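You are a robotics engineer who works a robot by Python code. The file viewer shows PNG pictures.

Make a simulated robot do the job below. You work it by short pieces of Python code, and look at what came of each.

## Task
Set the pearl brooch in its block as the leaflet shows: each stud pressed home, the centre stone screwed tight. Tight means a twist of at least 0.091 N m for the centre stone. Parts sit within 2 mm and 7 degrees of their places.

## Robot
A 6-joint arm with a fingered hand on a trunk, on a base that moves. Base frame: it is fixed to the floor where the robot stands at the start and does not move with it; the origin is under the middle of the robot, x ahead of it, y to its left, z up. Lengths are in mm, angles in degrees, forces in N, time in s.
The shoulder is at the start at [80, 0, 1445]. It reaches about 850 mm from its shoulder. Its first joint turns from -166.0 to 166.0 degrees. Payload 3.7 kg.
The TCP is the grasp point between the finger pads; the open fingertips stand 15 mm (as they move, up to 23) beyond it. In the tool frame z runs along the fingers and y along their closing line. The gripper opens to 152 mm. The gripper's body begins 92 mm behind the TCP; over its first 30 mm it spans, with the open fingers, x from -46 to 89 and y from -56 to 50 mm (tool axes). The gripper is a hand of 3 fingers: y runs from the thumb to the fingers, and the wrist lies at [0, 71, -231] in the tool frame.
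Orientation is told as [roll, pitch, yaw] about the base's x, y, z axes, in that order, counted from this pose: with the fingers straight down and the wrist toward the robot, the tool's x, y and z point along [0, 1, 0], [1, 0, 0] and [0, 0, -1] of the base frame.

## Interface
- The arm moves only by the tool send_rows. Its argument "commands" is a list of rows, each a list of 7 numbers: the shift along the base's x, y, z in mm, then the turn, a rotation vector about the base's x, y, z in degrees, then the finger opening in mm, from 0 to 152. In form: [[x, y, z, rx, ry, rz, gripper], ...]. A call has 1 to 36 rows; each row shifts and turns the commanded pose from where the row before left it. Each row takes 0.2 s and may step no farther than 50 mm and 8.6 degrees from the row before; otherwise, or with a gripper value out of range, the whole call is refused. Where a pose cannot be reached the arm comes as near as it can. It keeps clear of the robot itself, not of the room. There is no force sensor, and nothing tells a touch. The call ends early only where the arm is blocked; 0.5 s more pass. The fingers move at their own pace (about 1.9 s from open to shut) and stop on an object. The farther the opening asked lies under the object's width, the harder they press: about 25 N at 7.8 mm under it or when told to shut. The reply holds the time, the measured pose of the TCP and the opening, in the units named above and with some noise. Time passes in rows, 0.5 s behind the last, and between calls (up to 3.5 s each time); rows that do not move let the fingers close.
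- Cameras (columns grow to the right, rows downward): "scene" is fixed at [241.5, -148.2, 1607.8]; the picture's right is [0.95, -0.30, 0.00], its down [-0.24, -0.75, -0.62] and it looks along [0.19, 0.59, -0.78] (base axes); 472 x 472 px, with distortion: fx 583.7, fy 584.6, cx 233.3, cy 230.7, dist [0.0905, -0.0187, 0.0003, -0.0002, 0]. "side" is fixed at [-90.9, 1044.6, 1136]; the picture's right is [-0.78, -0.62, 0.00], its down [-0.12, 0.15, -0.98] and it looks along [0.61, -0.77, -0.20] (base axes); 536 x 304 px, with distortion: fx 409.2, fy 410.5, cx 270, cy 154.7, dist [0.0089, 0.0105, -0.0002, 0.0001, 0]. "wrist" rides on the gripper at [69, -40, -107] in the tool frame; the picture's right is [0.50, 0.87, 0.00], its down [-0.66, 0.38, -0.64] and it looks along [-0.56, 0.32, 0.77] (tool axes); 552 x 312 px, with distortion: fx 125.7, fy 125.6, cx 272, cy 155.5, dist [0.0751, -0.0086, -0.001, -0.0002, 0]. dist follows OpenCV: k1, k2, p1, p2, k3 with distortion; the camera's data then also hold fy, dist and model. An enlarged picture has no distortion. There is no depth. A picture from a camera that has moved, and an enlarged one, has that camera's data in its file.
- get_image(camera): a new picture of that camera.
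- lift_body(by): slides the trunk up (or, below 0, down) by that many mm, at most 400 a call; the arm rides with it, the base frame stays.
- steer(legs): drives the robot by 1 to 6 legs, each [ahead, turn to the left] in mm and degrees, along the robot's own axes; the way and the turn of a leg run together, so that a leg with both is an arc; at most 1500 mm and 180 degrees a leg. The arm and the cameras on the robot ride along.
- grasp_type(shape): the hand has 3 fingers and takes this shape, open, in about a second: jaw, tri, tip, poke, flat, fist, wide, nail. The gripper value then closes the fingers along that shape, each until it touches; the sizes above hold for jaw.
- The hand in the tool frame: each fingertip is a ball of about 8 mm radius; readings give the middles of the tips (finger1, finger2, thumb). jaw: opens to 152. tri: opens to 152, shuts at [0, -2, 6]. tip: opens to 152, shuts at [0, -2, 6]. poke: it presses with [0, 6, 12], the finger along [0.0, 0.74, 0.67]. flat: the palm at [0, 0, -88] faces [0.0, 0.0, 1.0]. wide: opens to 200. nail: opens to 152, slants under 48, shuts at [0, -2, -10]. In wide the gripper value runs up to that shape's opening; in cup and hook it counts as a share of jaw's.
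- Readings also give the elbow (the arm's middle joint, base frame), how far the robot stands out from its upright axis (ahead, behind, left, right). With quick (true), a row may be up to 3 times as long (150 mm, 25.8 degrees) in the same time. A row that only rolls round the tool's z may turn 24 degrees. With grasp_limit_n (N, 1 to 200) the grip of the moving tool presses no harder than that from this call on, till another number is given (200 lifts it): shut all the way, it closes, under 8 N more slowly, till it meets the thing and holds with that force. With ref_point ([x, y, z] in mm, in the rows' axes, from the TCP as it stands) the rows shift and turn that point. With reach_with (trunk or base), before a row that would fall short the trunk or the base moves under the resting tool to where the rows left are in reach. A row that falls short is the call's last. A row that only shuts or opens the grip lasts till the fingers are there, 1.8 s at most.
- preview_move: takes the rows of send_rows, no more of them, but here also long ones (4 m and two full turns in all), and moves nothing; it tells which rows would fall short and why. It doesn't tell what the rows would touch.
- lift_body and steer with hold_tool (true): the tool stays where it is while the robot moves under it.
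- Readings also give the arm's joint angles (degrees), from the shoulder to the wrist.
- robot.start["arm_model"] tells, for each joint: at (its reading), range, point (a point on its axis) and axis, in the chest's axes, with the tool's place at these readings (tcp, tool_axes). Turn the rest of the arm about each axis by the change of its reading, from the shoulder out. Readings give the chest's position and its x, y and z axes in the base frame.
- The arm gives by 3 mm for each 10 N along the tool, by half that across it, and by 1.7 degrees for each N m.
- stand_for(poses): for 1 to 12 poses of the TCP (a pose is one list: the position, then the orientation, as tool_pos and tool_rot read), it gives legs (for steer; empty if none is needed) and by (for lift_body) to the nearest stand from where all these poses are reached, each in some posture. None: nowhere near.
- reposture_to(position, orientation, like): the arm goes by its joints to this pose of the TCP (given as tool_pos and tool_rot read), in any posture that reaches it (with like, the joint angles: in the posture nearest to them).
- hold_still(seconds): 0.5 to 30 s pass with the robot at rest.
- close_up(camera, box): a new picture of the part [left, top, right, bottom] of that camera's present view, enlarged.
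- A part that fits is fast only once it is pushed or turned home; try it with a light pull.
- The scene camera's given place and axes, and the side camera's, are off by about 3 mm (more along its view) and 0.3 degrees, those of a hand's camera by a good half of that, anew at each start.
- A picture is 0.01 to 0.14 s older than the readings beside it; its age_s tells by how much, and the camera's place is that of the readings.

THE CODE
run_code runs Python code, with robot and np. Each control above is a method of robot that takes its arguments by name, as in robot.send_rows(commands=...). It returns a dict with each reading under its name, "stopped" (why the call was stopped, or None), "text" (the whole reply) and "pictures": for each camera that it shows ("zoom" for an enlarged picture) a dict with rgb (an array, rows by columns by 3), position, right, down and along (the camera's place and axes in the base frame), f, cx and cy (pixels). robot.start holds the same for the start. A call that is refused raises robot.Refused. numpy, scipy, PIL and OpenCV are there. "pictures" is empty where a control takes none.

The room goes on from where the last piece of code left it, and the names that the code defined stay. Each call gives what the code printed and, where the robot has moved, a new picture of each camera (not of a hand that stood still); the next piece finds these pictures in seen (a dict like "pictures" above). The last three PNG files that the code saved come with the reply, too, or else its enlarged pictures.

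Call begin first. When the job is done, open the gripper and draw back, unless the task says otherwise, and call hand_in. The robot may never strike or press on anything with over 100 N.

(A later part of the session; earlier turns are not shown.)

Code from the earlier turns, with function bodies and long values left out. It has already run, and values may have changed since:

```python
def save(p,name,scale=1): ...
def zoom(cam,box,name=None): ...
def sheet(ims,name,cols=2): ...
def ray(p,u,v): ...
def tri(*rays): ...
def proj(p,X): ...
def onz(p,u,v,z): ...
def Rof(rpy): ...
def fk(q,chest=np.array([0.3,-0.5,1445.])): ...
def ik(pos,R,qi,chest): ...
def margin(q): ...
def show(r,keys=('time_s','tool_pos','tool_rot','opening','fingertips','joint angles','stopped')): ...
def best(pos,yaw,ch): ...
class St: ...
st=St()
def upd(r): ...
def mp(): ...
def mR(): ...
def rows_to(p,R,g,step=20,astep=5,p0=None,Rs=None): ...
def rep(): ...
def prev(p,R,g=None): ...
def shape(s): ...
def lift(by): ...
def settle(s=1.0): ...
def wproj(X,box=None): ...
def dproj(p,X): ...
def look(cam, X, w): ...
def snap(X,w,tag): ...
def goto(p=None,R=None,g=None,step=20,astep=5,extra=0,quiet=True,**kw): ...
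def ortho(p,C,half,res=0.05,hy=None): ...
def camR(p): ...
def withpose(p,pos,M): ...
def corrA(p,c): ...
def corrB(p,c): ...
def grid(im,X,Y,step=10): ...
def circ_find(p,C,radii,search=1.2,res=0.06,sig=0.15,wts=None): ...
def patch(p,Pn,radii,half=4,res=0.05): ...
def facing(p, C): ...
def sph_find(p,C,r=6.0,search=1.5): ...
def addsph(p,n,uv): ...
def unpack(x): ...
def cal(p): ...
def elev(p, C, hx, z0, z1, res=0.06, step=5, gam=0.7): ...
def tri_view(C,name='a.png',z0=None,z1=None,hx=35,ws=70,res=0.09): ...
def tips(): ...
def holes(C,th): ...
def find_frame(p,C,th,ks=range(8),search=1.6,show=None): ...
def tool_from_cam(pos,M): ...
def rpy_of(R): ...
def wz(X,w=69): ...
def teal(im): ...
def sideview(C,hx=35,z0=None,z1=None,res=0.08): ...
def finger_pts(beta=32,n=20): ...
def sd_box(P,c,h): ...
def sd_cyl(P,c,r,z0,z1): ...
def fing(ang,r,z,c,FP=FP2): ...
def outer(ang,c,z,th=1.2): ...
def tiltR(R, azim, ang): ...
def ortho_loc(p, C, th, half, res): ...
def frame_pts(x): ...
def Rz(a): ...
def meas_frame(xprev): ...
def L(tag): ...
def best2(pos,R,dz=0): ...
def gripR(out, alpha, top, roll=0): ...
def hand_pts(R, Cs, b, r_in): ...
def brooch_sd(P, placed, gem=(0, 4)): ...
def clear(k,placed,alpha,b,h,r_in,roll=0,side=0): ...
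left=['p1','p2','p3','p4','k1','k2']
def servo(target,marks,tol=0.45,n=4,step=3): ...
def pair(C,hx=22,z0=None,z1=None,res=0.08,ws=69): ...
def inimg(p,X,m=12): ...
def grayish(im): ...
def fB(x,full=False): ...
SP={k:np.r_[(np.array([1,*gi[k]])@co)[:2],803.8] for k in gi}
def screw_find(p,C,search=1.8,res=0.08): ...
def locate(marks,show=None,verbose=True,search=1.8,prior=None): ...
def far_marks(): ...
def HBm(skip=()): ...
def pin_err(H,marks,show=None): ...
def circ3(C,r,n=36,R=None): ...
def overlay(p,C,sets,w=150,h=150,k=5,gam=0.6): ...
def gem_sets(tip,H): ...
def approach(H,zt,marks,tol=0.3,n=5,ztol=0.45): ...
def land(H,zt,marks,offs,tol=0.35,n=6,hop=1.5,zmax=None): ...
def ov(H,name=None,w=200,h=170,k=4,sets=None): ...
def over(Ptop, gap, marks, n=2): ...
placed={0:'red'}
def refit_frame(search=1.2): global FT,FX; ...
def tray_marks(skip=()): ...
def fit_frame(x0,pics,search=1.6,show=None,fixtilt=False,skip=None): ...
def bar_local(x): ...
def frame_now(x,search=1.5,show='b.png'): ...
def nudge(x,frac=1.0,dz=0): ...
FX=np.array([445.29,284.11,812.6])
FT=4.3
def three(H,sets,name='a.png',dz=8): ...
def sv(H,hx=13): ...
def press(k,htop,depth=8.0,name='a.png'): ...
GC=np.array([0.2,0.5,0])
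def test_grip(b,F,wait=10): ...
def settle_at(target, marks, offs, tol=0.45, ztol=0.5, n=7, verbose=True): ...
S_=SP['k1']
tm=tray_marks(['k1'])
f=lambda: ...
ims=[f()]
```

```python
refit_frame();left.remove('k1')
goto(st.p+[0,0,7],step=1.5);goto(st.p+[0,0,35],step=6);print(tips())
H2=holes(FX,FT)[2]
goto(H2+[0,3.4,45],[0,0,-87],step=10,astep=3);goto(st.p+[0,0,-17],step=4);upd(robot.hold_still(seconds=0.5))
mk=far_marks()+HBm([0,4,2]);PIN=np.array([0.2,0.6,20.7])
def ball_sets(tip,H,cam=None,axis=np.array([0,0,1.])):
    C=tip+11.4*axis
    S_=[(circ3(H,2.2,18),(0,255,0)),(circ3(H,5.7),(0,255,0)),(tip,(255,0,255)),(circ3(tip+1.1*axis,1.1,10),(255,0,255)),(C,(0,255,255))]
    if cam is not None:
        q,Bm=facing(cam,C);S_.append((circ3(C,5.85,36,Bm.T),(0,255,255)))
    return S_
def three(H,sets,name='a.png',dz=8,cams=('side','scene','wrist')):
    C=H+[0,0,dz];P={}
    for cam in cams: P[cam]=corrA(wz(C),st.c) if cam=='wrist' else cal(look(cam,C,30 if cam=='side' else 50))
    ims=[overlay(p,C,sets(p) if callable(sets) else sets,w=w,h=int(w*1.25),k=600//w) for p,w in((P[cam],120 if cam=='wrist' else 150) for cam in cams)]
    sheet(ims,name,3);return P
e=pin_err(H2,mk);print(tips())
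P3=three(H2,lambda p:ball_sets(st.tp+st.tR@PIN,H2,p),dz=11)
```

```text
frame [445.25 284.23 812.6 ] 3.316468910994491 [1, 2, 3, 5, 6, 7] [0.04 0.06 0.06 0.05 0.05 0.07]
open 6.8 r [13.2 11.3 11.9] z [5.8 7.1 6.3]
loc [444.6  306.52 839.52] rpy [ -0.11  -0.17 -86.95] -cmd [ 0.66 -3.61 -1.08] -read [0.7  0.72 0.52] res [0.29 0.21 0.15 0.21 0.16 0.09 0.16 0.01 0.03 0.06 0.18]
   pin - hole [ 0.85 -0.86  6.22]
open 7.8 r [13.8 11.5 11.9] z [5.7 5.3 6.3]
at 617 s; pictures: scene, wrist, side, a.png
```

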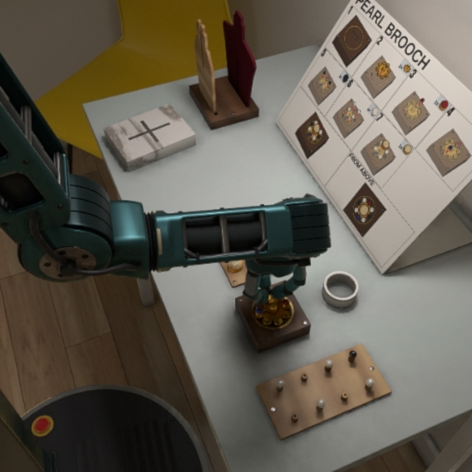

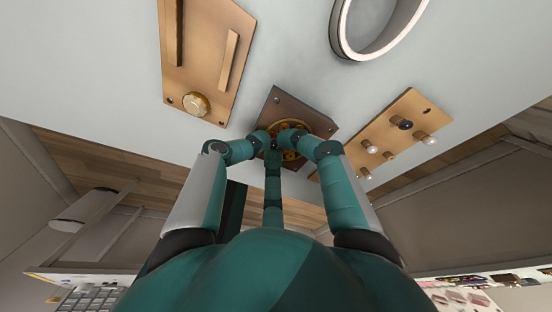

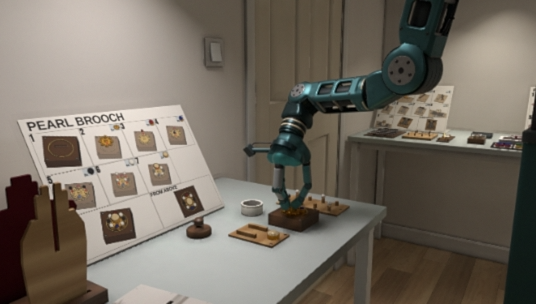

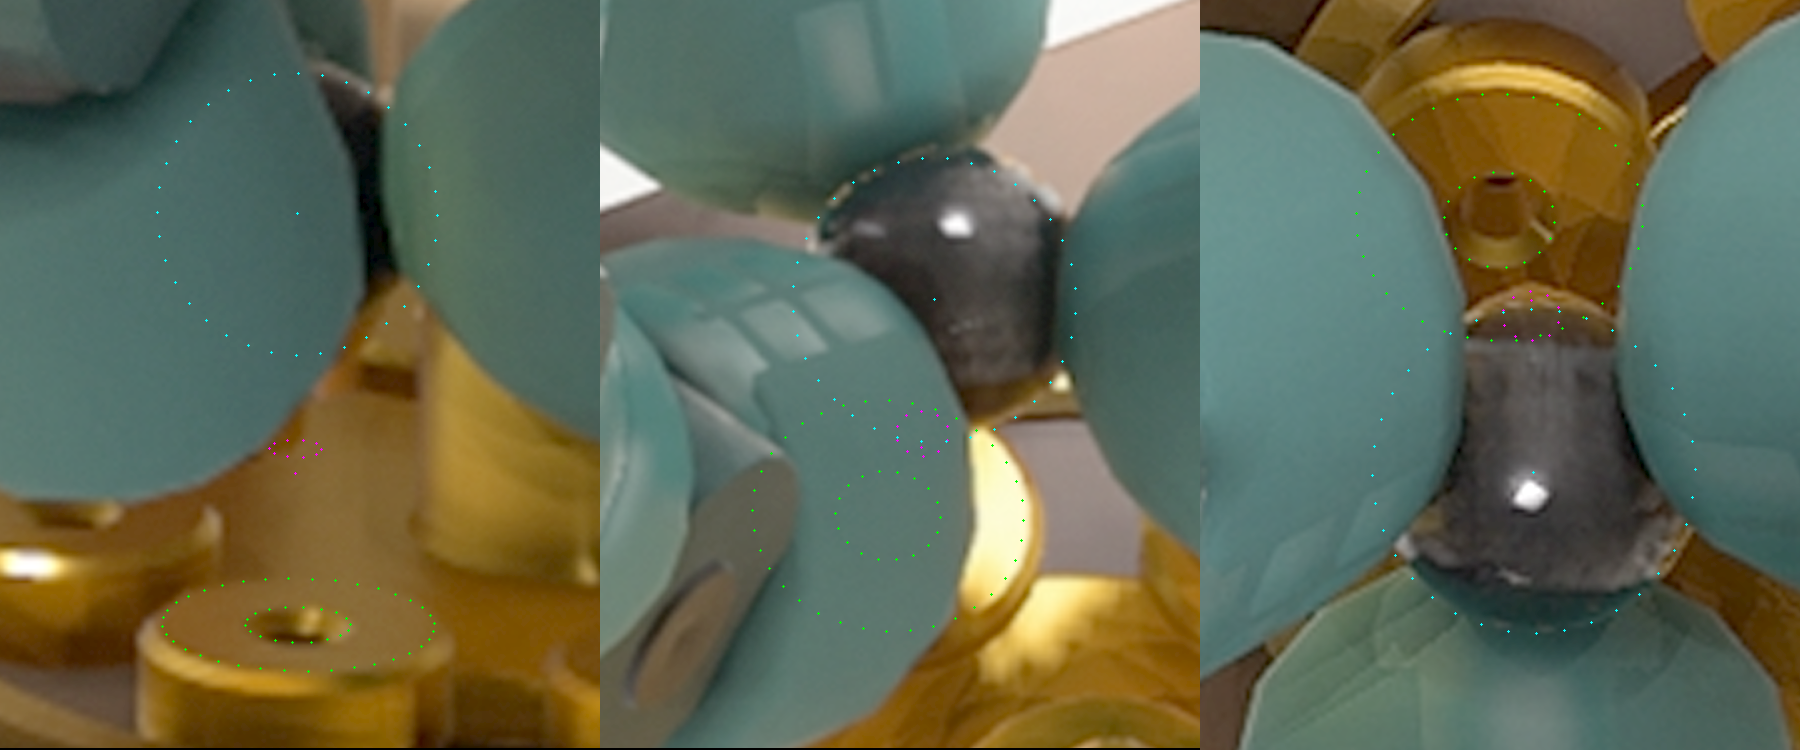

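```python
goto(st.p+[0,0,12],step=4);goto(R=[0,0,-115],astep=3);upd(robot.hold_still(seconds=0.5))
e=pin_err(H2,mk);tip=st.tp+st.tR@PIN
P3=three(tip,lambda p:ball_sets(tip,H2,p),dz=8)
```

```text
loc [443.62 306.23 852.45] rpy [  -0.07   -0.1  -114.83] -cmd [-0.32 -3.91 -0.15] -read [0.42 0.23 0.65] res [0.4  0.25 0.07 0.07 0.36 0.17 0.08 0.06 0.04 0.07 0.01 0.12]
   pin - hole [-0.43 -1.16 19.15]
at 621 s; pictures: scene, wrist, side, a.png
```

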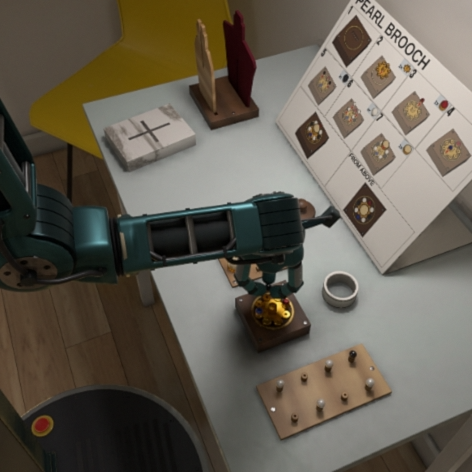

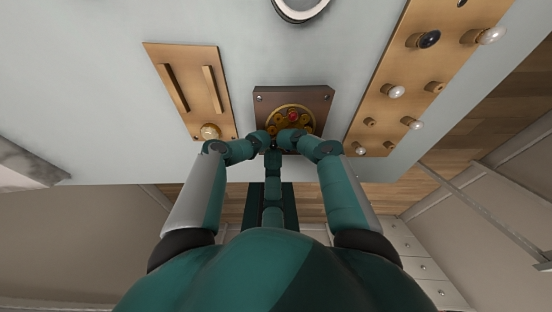

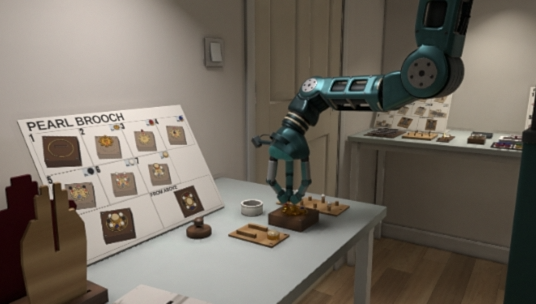

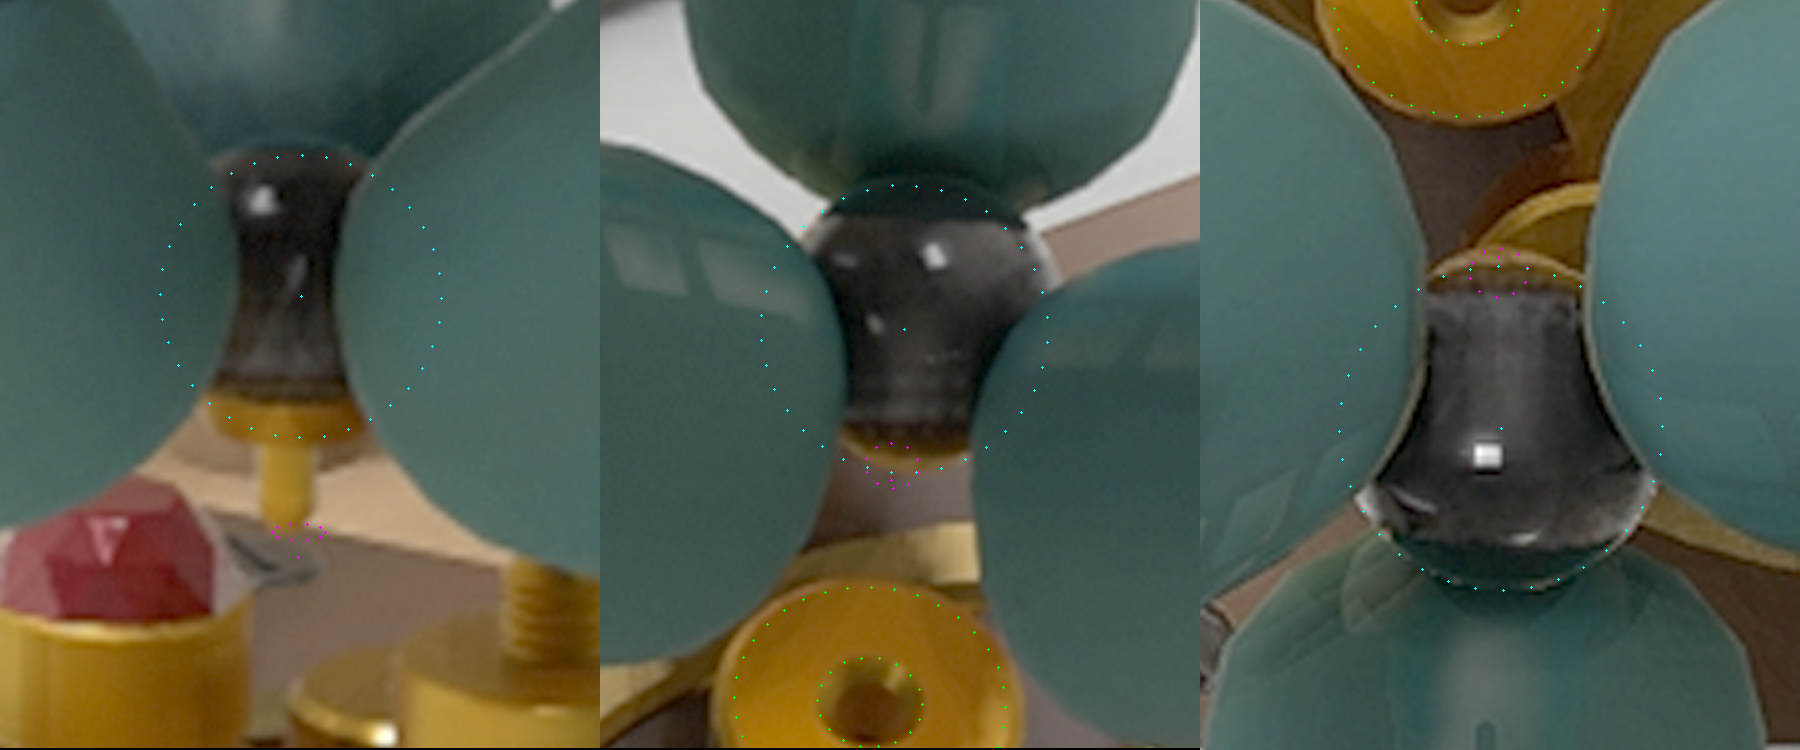

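```python
PIN=np.array([0.75,0.37,19.6]);TL=10.7
def ball_sets(tip,H,cam=None,axis=np.array([0,0,1.])):
    C=tip+TL*axis
    S_=[(circ3(H,2.2,18),(0,255,0)),(circ3(H,5.7),(0,255,0)),(tip,(255,0,255)),(circ3(tip+1.1*axis,1.1,10),(255,0,255)),(C,(0,255,255))]
    if cam is not None:
        q,Bm=facing(cam,C);S_.append((circ3(C,5.85,36,Bm.T),(0,255,255)))
    return S_
def insert(H,mk,depth,tol=0.45):
    offs=[];ok=settle_at(H+[0,0,1.0]-st.tR@PIN,mk,offs,tol=tol,ztol=0.75,n=8)
    if not ok: print('not centred');return False
    for it in range(6):
        e=st.tp+st.tR@PIN-H
        if e[2]<-depth+0.4: return True
        if np.linalg.norm(e[:2])>1.25: print('off');return False
        w=0.7**np.arange(len(offs))[::-1];o=(np.array(offs)*w[:,None]).sum(0)/w.sum()
        want=H+[0,0,max(-depth,e[2]-2.0)]-st.tR@PIN-o;want[:2]=0.5*(want[:2]+st.p[:2]-0.5*e[:2])
        goto(want,step=0.6);upd(robot.hold_still(seconds=0.5));pin_err(H,mk);print(tips());offs.append(st.tp-st.p)
    return False
goto(R=[0,0,-87],astep=3);goto(st.p+[0,0,-14],step=4);upd(robot.hold_still(seconds=0.5));pin_err(H2,mk)
ok=insert(H2,mk,3.0);print(ok)
P3=three(H2,lambda p:ball_sets(st.tp+st.tR@PIN,H2,p),dz=6)
```

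```text
loc [443.76 307.12 837.67] rpy [ -0.13  -0.06 -86.64] -cmd [-0.19 -3.01 -0.93] -read [0.16 0.72 0.57] res [0.33 0.13 0.18 0.15 0.13 0.12 0.17 0.06 0.03 0.1  0.2 ]
   pin - hole [0.54 0.04 5.47]
  off target [0.54 0.04 4.45] true-cmd [-0.19 -3.01 -0.95]
  off target [0.69 0.04 0.78] true-cmd [ 0.5  -2.97 -0.16]
  off target [-0.66 -0.56 -0.35] true-cmd [-0.45 -3.55 -0.84]
  off target [-0.39  0.36  0.56] true-cmd [-0.48 -2.88 -0.08]
  off target [-0.09 -0.35  0.42] true-cmd [-0.33 -3.45 -0.01]
loc [443.02 306.64 831.45] rpy [ -0.16  -0.07 -86.64] -cmd [-0.49 -3.7  -0.44] -read [ 0.92 -0.86  0.15] res [0.25 0.12 0.16 0.18 0.17 0.13 0.07 0.07 0.04 0.05 0.15]
   pin - hole [-0.21 -0.45 -0.75]
open 7.2 r [13.1 11.9 12. ] z [6.4 5.8 5.4]
loc [442.63 306.4  829.23] rpy [ -0.17  -0.09 -86.64] -cmd [-0.97 -4.12 -0.55] -read [-0.07  1.    0.23] res [0.26 0.14 0.15 0.19 0.19 0.12 0.07 0.05 0.05 0.08 0.09]
   pin - hole [-0.6  -0.69 -2.97]
open 7.1 r [11.   9.8 10.9] z [6.1 5.2 6.2]
True
at 633 s; pictures: scene, wrist, side, a.png
```

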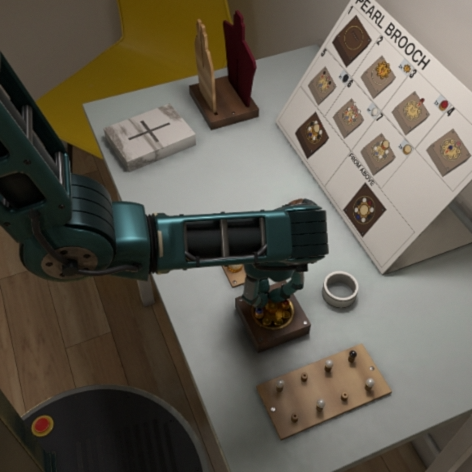

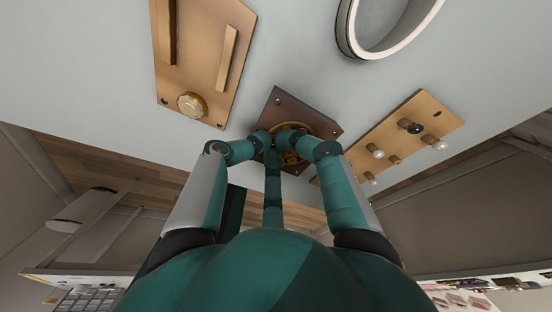

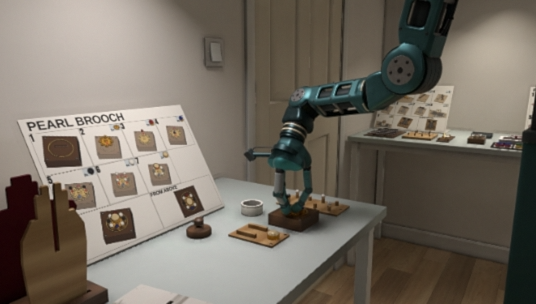

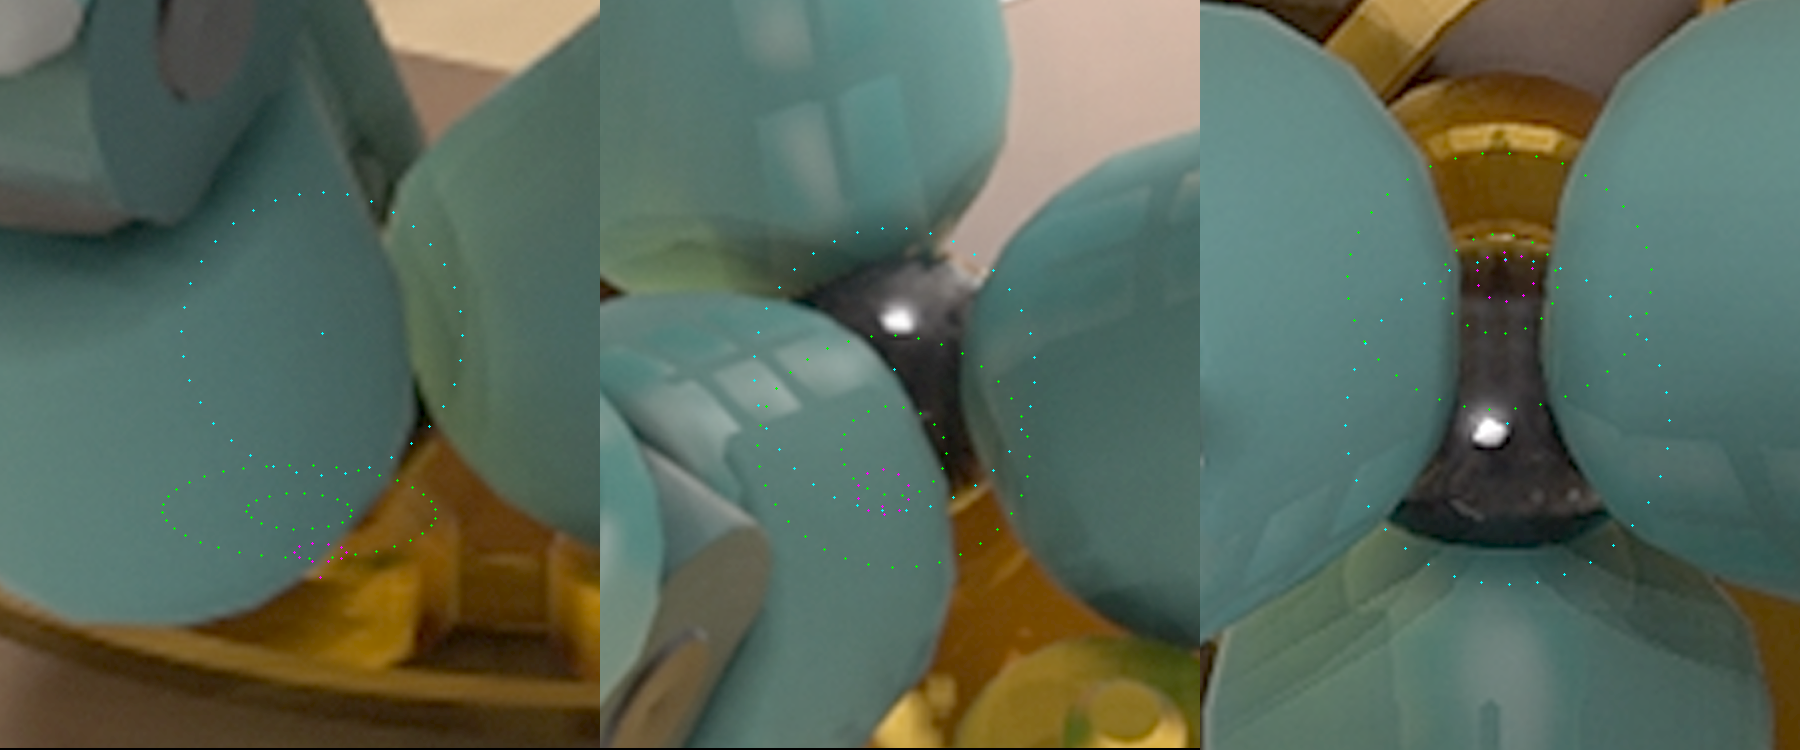

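```python
goto(g=14.5,extra=3);upd(robot.hold_still(seconds=0.5));print(tips())
locate(mk)
P3=three(H2,lambda p:ball_sets(H2-[0,0,4.2],H2,p),dz=6)
```

```text
open 15.5 r [15.  16.1 15.6] z [6.3 6.2 6.2]
loc [442.75 306.79 829.16] rpy [ -0.16  -0.08 -86.64] -cmd [-0.85 -3.74 -0.63] -read [-0.05  0.99  0.26] res [0.25 0.13 0.13 0.19 0.12 0.09 0.08 0.05 0.06 0.07 0.1 ]
at 635 s; pictures: scene, wrist, side, a.png
```

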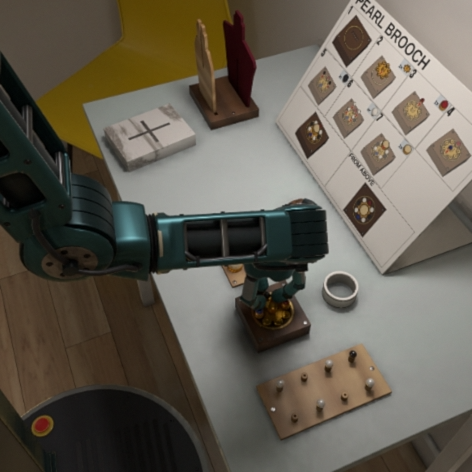

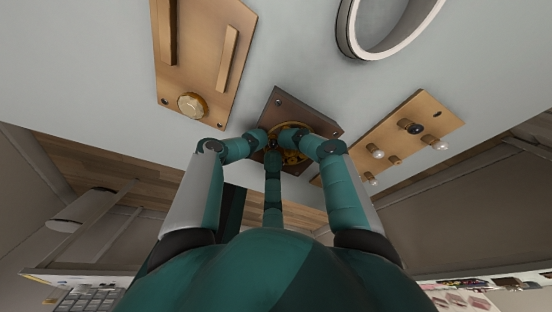

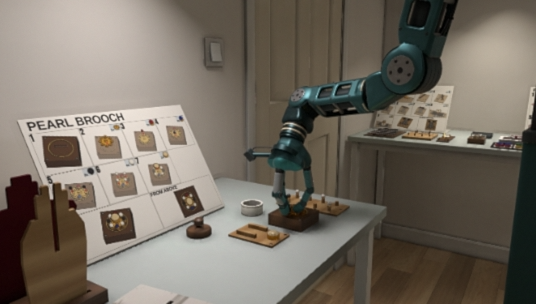

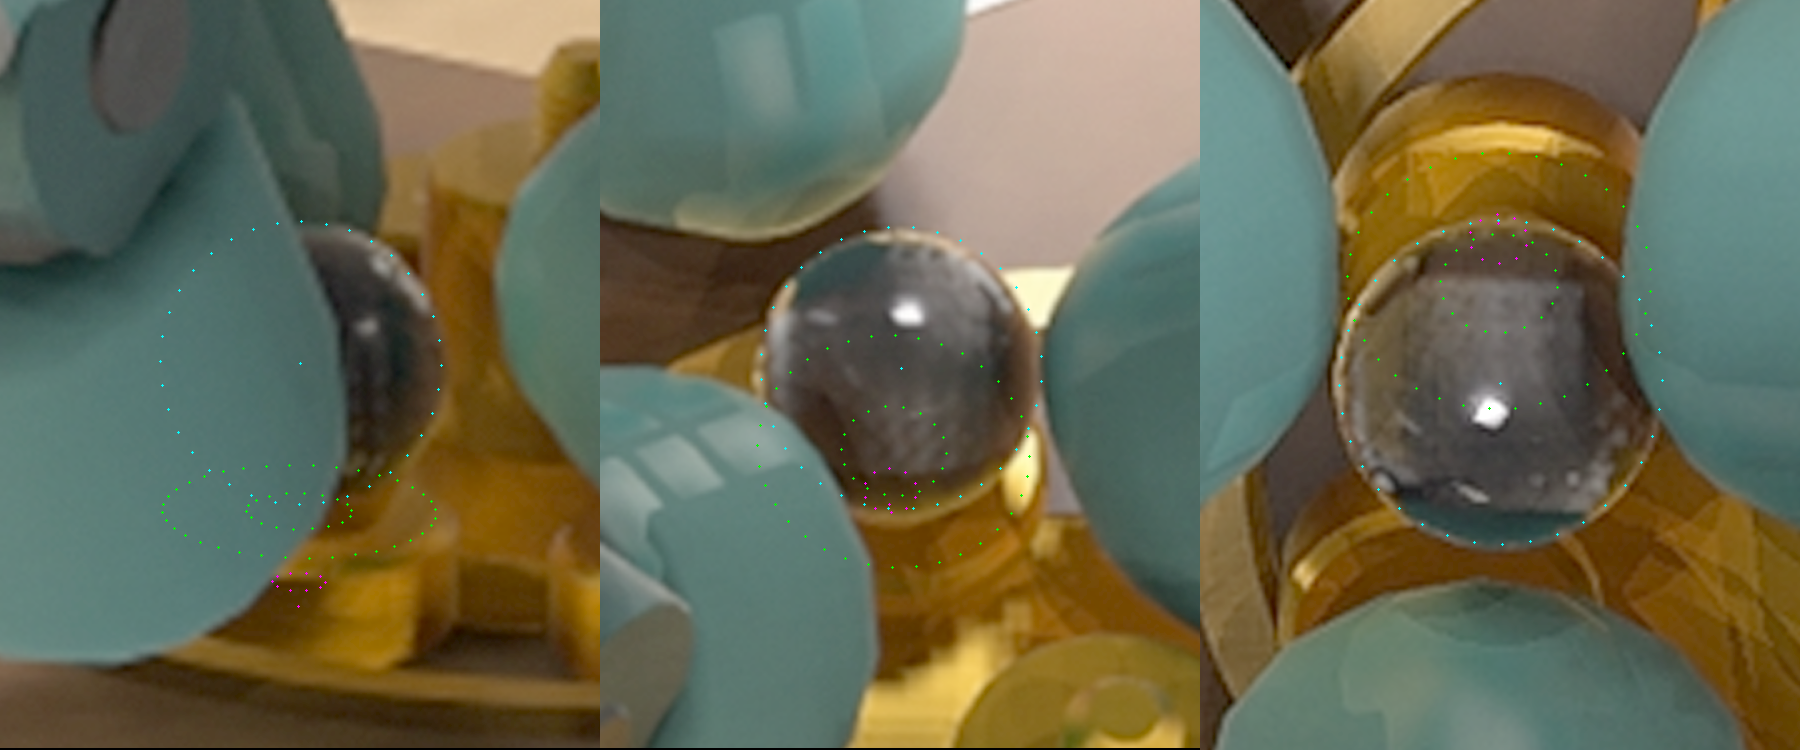

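```python
placed[2]='black'
goto(st.p+[0,0,22],step=2.5);goto([440,338,880],[0,0,-145]);shape('poke');st.g=0;upd(robot.hold_still(seconds=0.5))
zc=refit_frame()
POKE=np.array([0.2,-2.8,16.5])
def press(k,htop,want=3.8,name='a.png'):
    H=holes(FX,FT)[k];top=H+[0,0,htop];mk=far_marks()
    goto(top+[0,0,30]-st.R@POKE-[0.2,-3.4,0],step=15);goto(st.p+[0,0,-26],step=5);upd(robot.hold_still(seconds=0.5))
    of=[];ok=settle_at(top+[0,0,1.3]-st.R@POKE,mk,of,tol=0.6,ztol=0.9,n=7,verbose=False)
    if not ok: print('not centred');goto(st.p+[0,0,25],step=5);return False
    o=np.mean(of,0);pc=st.p.copy();pc[2]=(top-st.R@POKE-o)[2];ims=[sv(H)];dz=3.5;done=False
    for it in range(4):
        goto(pc-[0,0,dz],step=0.8);upd(robot.hold_still(seconds=0.5))
        tp,R,c=locate(mk,verbose=False);e=tp+R@POKE-top;give=(tp-st.p-o)[2]
        print('  pressed %.1f'%dz,'thumb - top',e,'give %.1f mm ~ %.0f N'%(give,give/0.3),st.r['fingertips'][2]);ims.append(sv(H))
        if give>want-0.4: done=True;break
        if np.linalg.norm(e[:2])>2.2 or dz>7.4: print('drifting or deep');break
        dz=min(7.5,dz+min(2.5,want-give+0.3))
    goto(pc-[0,0,1],step=0.7);goto(pc+[0,0,3],step=0.7);goto(pc+[0,0,25],step=5);upd(robot.hold_still(seconds=0.5));ims.append(sv(H))
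    sheet(ims,name,len(ims));return done
print(press(2,12.35))
goto([440,340,880]);zc=refit_frame();save(zc,'b.png',1.5)
```

```text
frame [445.24 284.14 812.6 ] 3.3839996236995202 [1, 3, 5, 6, 7] [0.07 0.07 0.06 0.03 0.06]
  pressed 3.5 thumb - top [-0.4  -0.1  -2.82] give 0.7 mm ~ 2 N [0.0, -0.1, 5.7]
  pressed 6.0 thumb - top [ 0.39 -0.29 -2.75] give 3.2 mm ~ 11 N [-0.3, 0.6, 6.5]
  pressed 6.9 thumb - top [ 0.21 -0.42 -2.64] give 4.2 mm ~ 14 N [-0.3, 0.6, 6.5]
True
frame [445.26 284.19 812.6 ] 3.334308844490092 [1, 3, 5, 6, 7] [0.07 0.06 0.09 0.03 0.06]
at 661 s; pictures: scene, wrist, side, b.png
```

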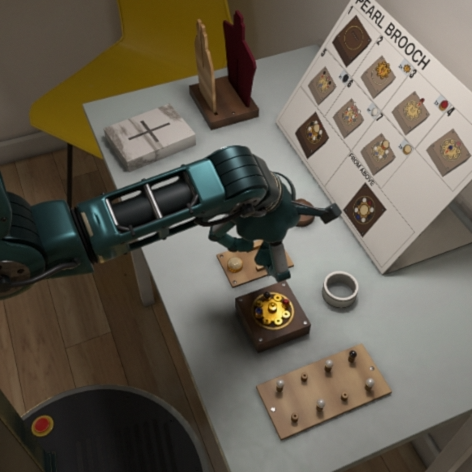

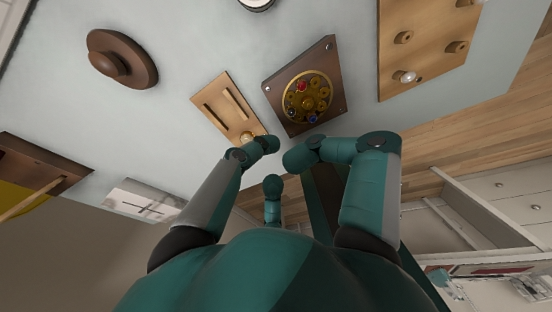

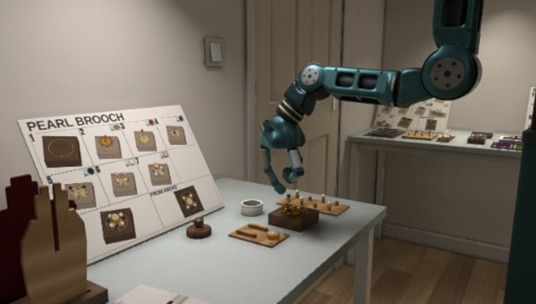

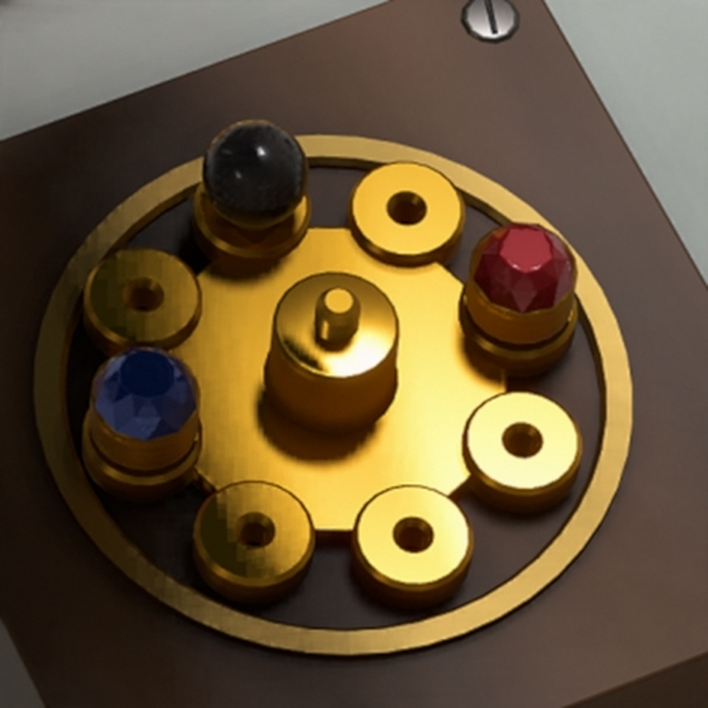

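```python
goto([440,320,880],[0,0,-90]);shape('tip');goto(g=16.5);upd(robot.hold_still(seconds=1.5))
H2=holes(FX,FT)[2];mk=far_marks()+HBm(placed)
tg=H2+[0,0,6.5+6.4+3.3]-st.R@GC
goto(tg+[0.2,3.4,25]);goto(st.p+[0,0,-17],step=4);upd(robot.hold_still(seconds=0.5))
of=[];settle_at(tg+[0,0,7],mk,of,tol=0.8,ztol=2,n=3);print(settle_at(tg,mk,of,tol=0.6,ztol=0.6,n=6))
def pullviews(H):
    locate(far_marks(),verbose=False);C=H+[0,0,4]
    f=lambda p:ball_sets(H-[0,0,4.2],H,p)
    ps=[cal(look('side',C,30)),cal(look('scene',C,50))]
    return np.concatenate([overlay(p,C,f(p),w=130,h=130,k=3) for p in ps],0)
ims=[pullviews(H2)]
goto(g=0,grasp_limit_n=2);print(tips());ims.append(pullviews(H2))
goto(st.p+[0,0,1.6],step=0.8);print(tips());ims.append(pullviews(H2));print(st.tp-tg)
goto(g=16,extra=3);ims.append(pullviews(H2))
goto(st.p+[0,0,22],step=2.5)
sheet(ims,'a.png',4)
```

```text
off target [-0.37  0.14  1.82] true-cmd [-0.57 -3.26  0.82]
  off target [-0.39  0.13  8.8 ] true-cmd [-0.59 -3.27  0.8 ]
  off target [ 0.96 -0.21  0.09] true-cmd [ 0.37 -3.47  0.89]
  off target [ 0.76 -0.25  0.03] true-cmd [ 0.61 -3.62  0.88]
  off target [-0.42 -0.44 -0.02] true-cmd [-0.27 -3.91  0.84]
  off target [-0.68 -0.44  0.74] true-cmd [-0.68 -4.06  1.59]
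  off target [-0.6   0.07 -0.01] true-cmd [-0.83 -3.7   1.09]
False
open 5.6 r [12.3 10.6 10.2] z [6.1 5.7 5.8]
open 4.5 r [12.3 10.6 10.2] z [6.1 5.7 5.8]
[-0.56  0.87  0.73]
at 684 s; pictures: scene, wrist, side, a.png
```

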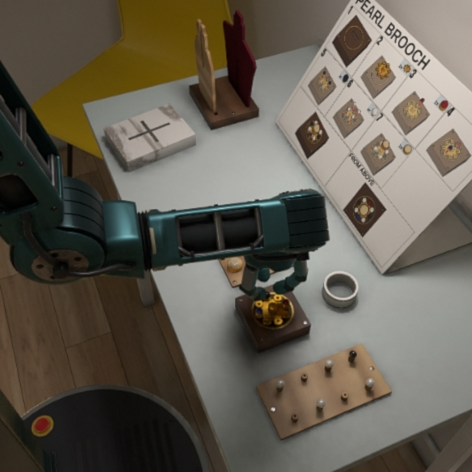

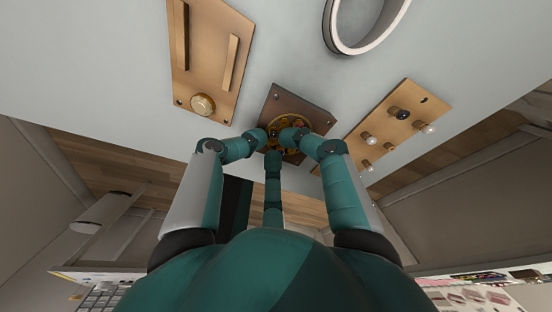

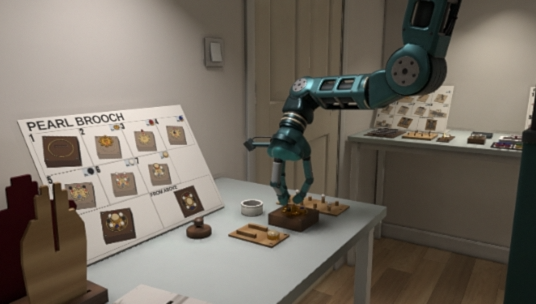

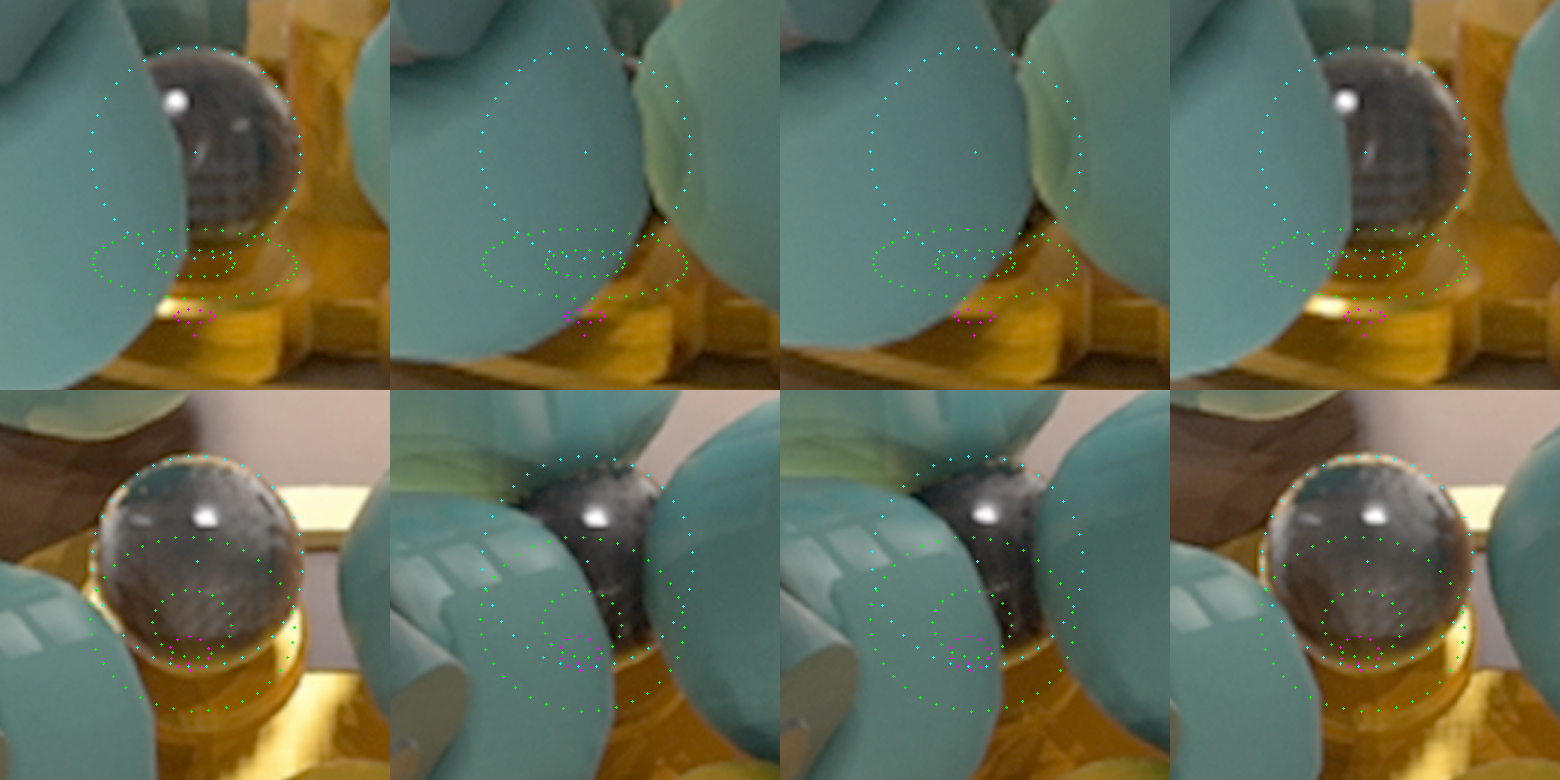

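```python
goto(st.p+[0,0,10],g=18)
S_=SP['k2'];tm=tray_marks(['k2'])
prev(S_+[0,3.5,10],[0,0,-125])
goto(S_+[0,3.5,58],[0,0,-125]);upd(robot.hold_still(seconds=1));goto(S_+[0,3.5,19],step=8);upd(robot.hold_still(seconds=0.5))
ok=settle_at(S_+[0,0,6.4+3.3]-st.R@GC,tm,[],tol=0.55,ztol=0.6,n=8);print(ok)
f=lambda:elev(cal(look('side',S_,30)),S_,10,793,819,0.06,step=2)
if ok:
    goto(g=0,grasp_limit_n=2);print(tips());ims=[f()]
    goto(st.p+[0,0,2],step=1);upd(robot.hold_still(seconds=2));print(tips());ims.append(f())
    sheet(ims,'a.png',3)
```

```text
every row is in reach
  off target [-1.32 -0.09 10.74] true-cmd [-1.2  -3.07  1.44]
  off target [ 0.74  0.54 -0.95] true-cmd [-0.46 -2.53  0.49]
  off target [ 0.49 -0.4   0.11] true-cmd [-0.27 -3.16  0.99]
  off target [-0.14  0.63 -0.13] true-cmd [-0.68 -2.3   0.8 ]
  off target [-0.23  0.69  0.8 ] true-cmd [-0.82 -2.    1.67]
  off target [-0.41 -0.36  0.8 ] true-cmd [-1.09 -2.8   1.96]
  off target [ 0.68 -0.58  0.56] true-cmd [-0.13 -3.14  2.  ]
  off target [ 0.13  0.47 -0.49] true-cmd [-0.46 -2.28  1.13]
True
open 7.5 r [12.2 11.7 12.6] z [5.7 7.  5.6]
open 7.4 r [12.2 11.7 12.6] z [7.9 7.  5.6]
at 703 s; pictures: scene, wrist, side, a.png
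```

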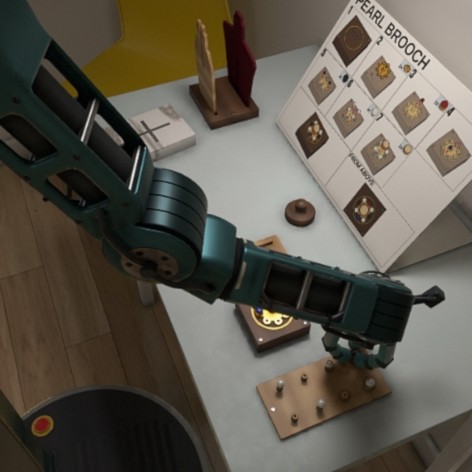

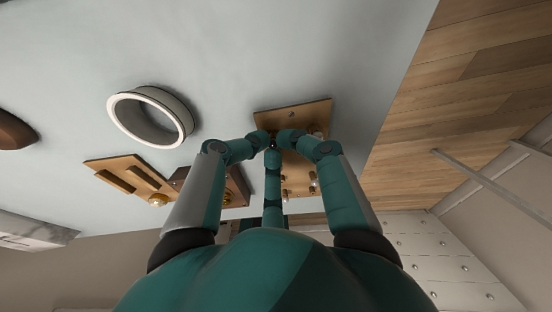

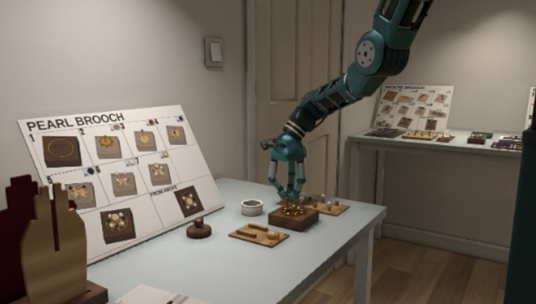

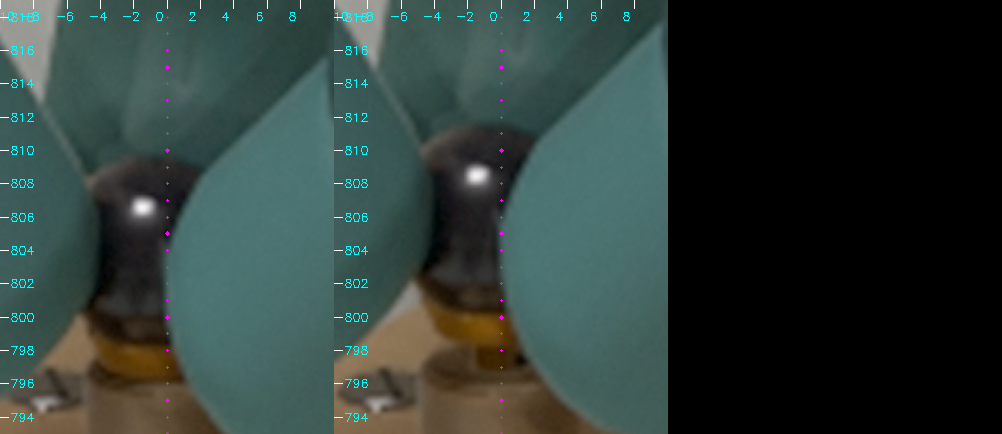

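```python
left.remove('k2')
goto(st.p+[0,0,7],step=1.5);goto(st.p+[0,0,38],step=6);print(tips())
goto([443,322,858],[0,0,-115],step=10,astep=3);upd(robot.hold_still(seconds=0.5))
refit_frame()
H6=holes(FX,FT)[6];mk=far_marks()+HBm([0,4,2,6]);PIN=np.array([0.4,0.5,19.6])
e=pin_err(H6,mk);tip=st.tp+st.tR@PIN;print(tips())
P3=three(tip,lambda p:ball_sets(tip,H6,p),dz=8)
```

```text
open 7.4 r [12.2 11.7 12.6] z [7.9 7.  5.6]
frame [445.25 284.31 812.6 ] 3.279939758344533 [1, 3, 5, 6, 7] [0.12 0.11 0.18 0.18 0.06]
loc [441.66 319.19 859.1 ] rpy [  -0.21    0.22 -114.95] -cmd [-1.34 -2.81  1.1 ] -read [ 0.76  0.29 -0.5 ] res [0.25 0.18 0.13 0.04 0.31 0.17 0.08 0.06 0.04 0.05 0.08]
   pin - hole [-4.77 56.87 26.89]
open 7.4 r [12.2 11.7 12.6] z [7.9 7.  5.6]
at 711 s; pictures: scene, wrist, side, a.png
```

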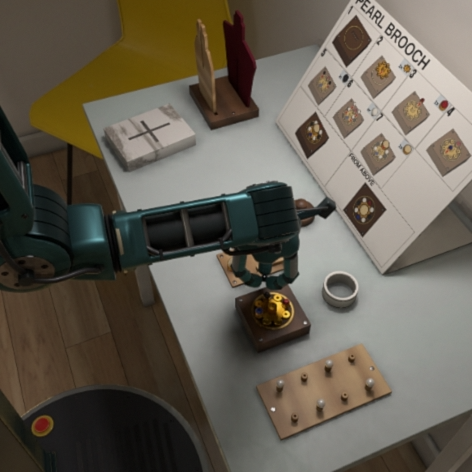

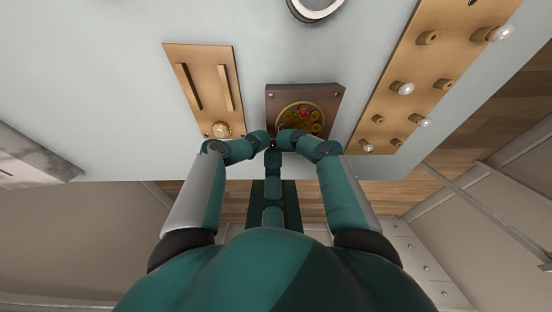

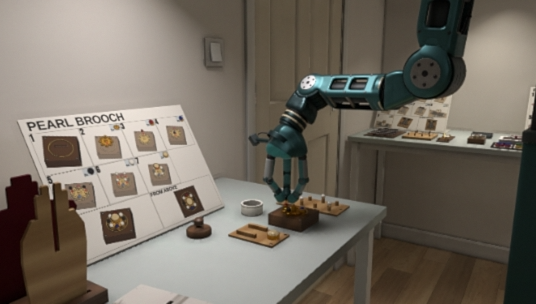

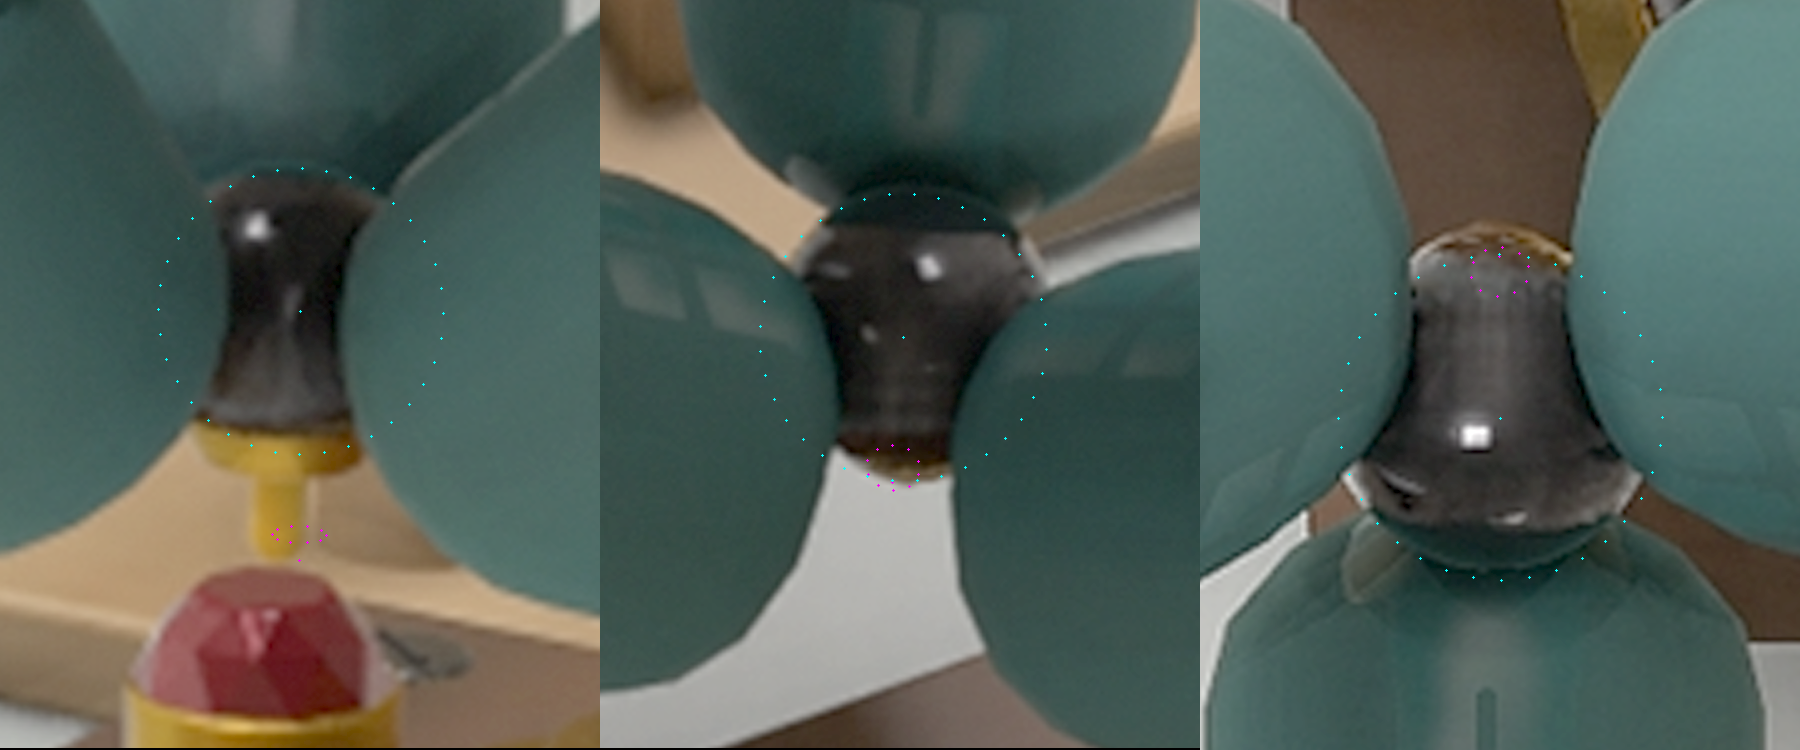

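```python
import inspect
print(st.p, rpy_of(st.R), st.g, H6, FX, FT, placed, left)
```

```text
[443. 322. 858.] [   0.    0. -115.] 0 [446.54 261.8  812.6 ] [445.25 284.31 812.6 ] 3.279939758344533 {0: 'red', 4: 'blue', 2: 'black'} ['p1', 'p2', 'p3', 'p4']
at 711 s; pictures: none, as the robot has not moved
```

```python
PIN=np.array([1.0,-0.2,19.6])
R6=Rof([0,0,-146.7])
goto(H6+[0,3.4,45],R6)
goto(H6+[0,3.4,7.5]-R6@PIN,step=4);upd(robot.hold_still(seconds=0.7))
e=pin_err(H6,mk);print(tips())
P=three(H6,lambda p:ball_sets(st.tp+st.tR@PIN,H6,p))
```

```text
loc [445.07 262.35 839.62] rpy [  -0.4    -0.04 -146.23] -cmd [-0.76 -3.58 -0.08] -read [-0.33 -0.45 -0.98] res [0.25 0.12 0.11 0.43 0.04 0.21 0.1  0.11 0.45 0.28]
   pin - hole [-0.84 -0.06  7.42]
open 7.4 r [12.2 11.7 12.6] z [7.9 7.  5.6]
at 715 s; pictures: scene, wrist, side, a.png
```

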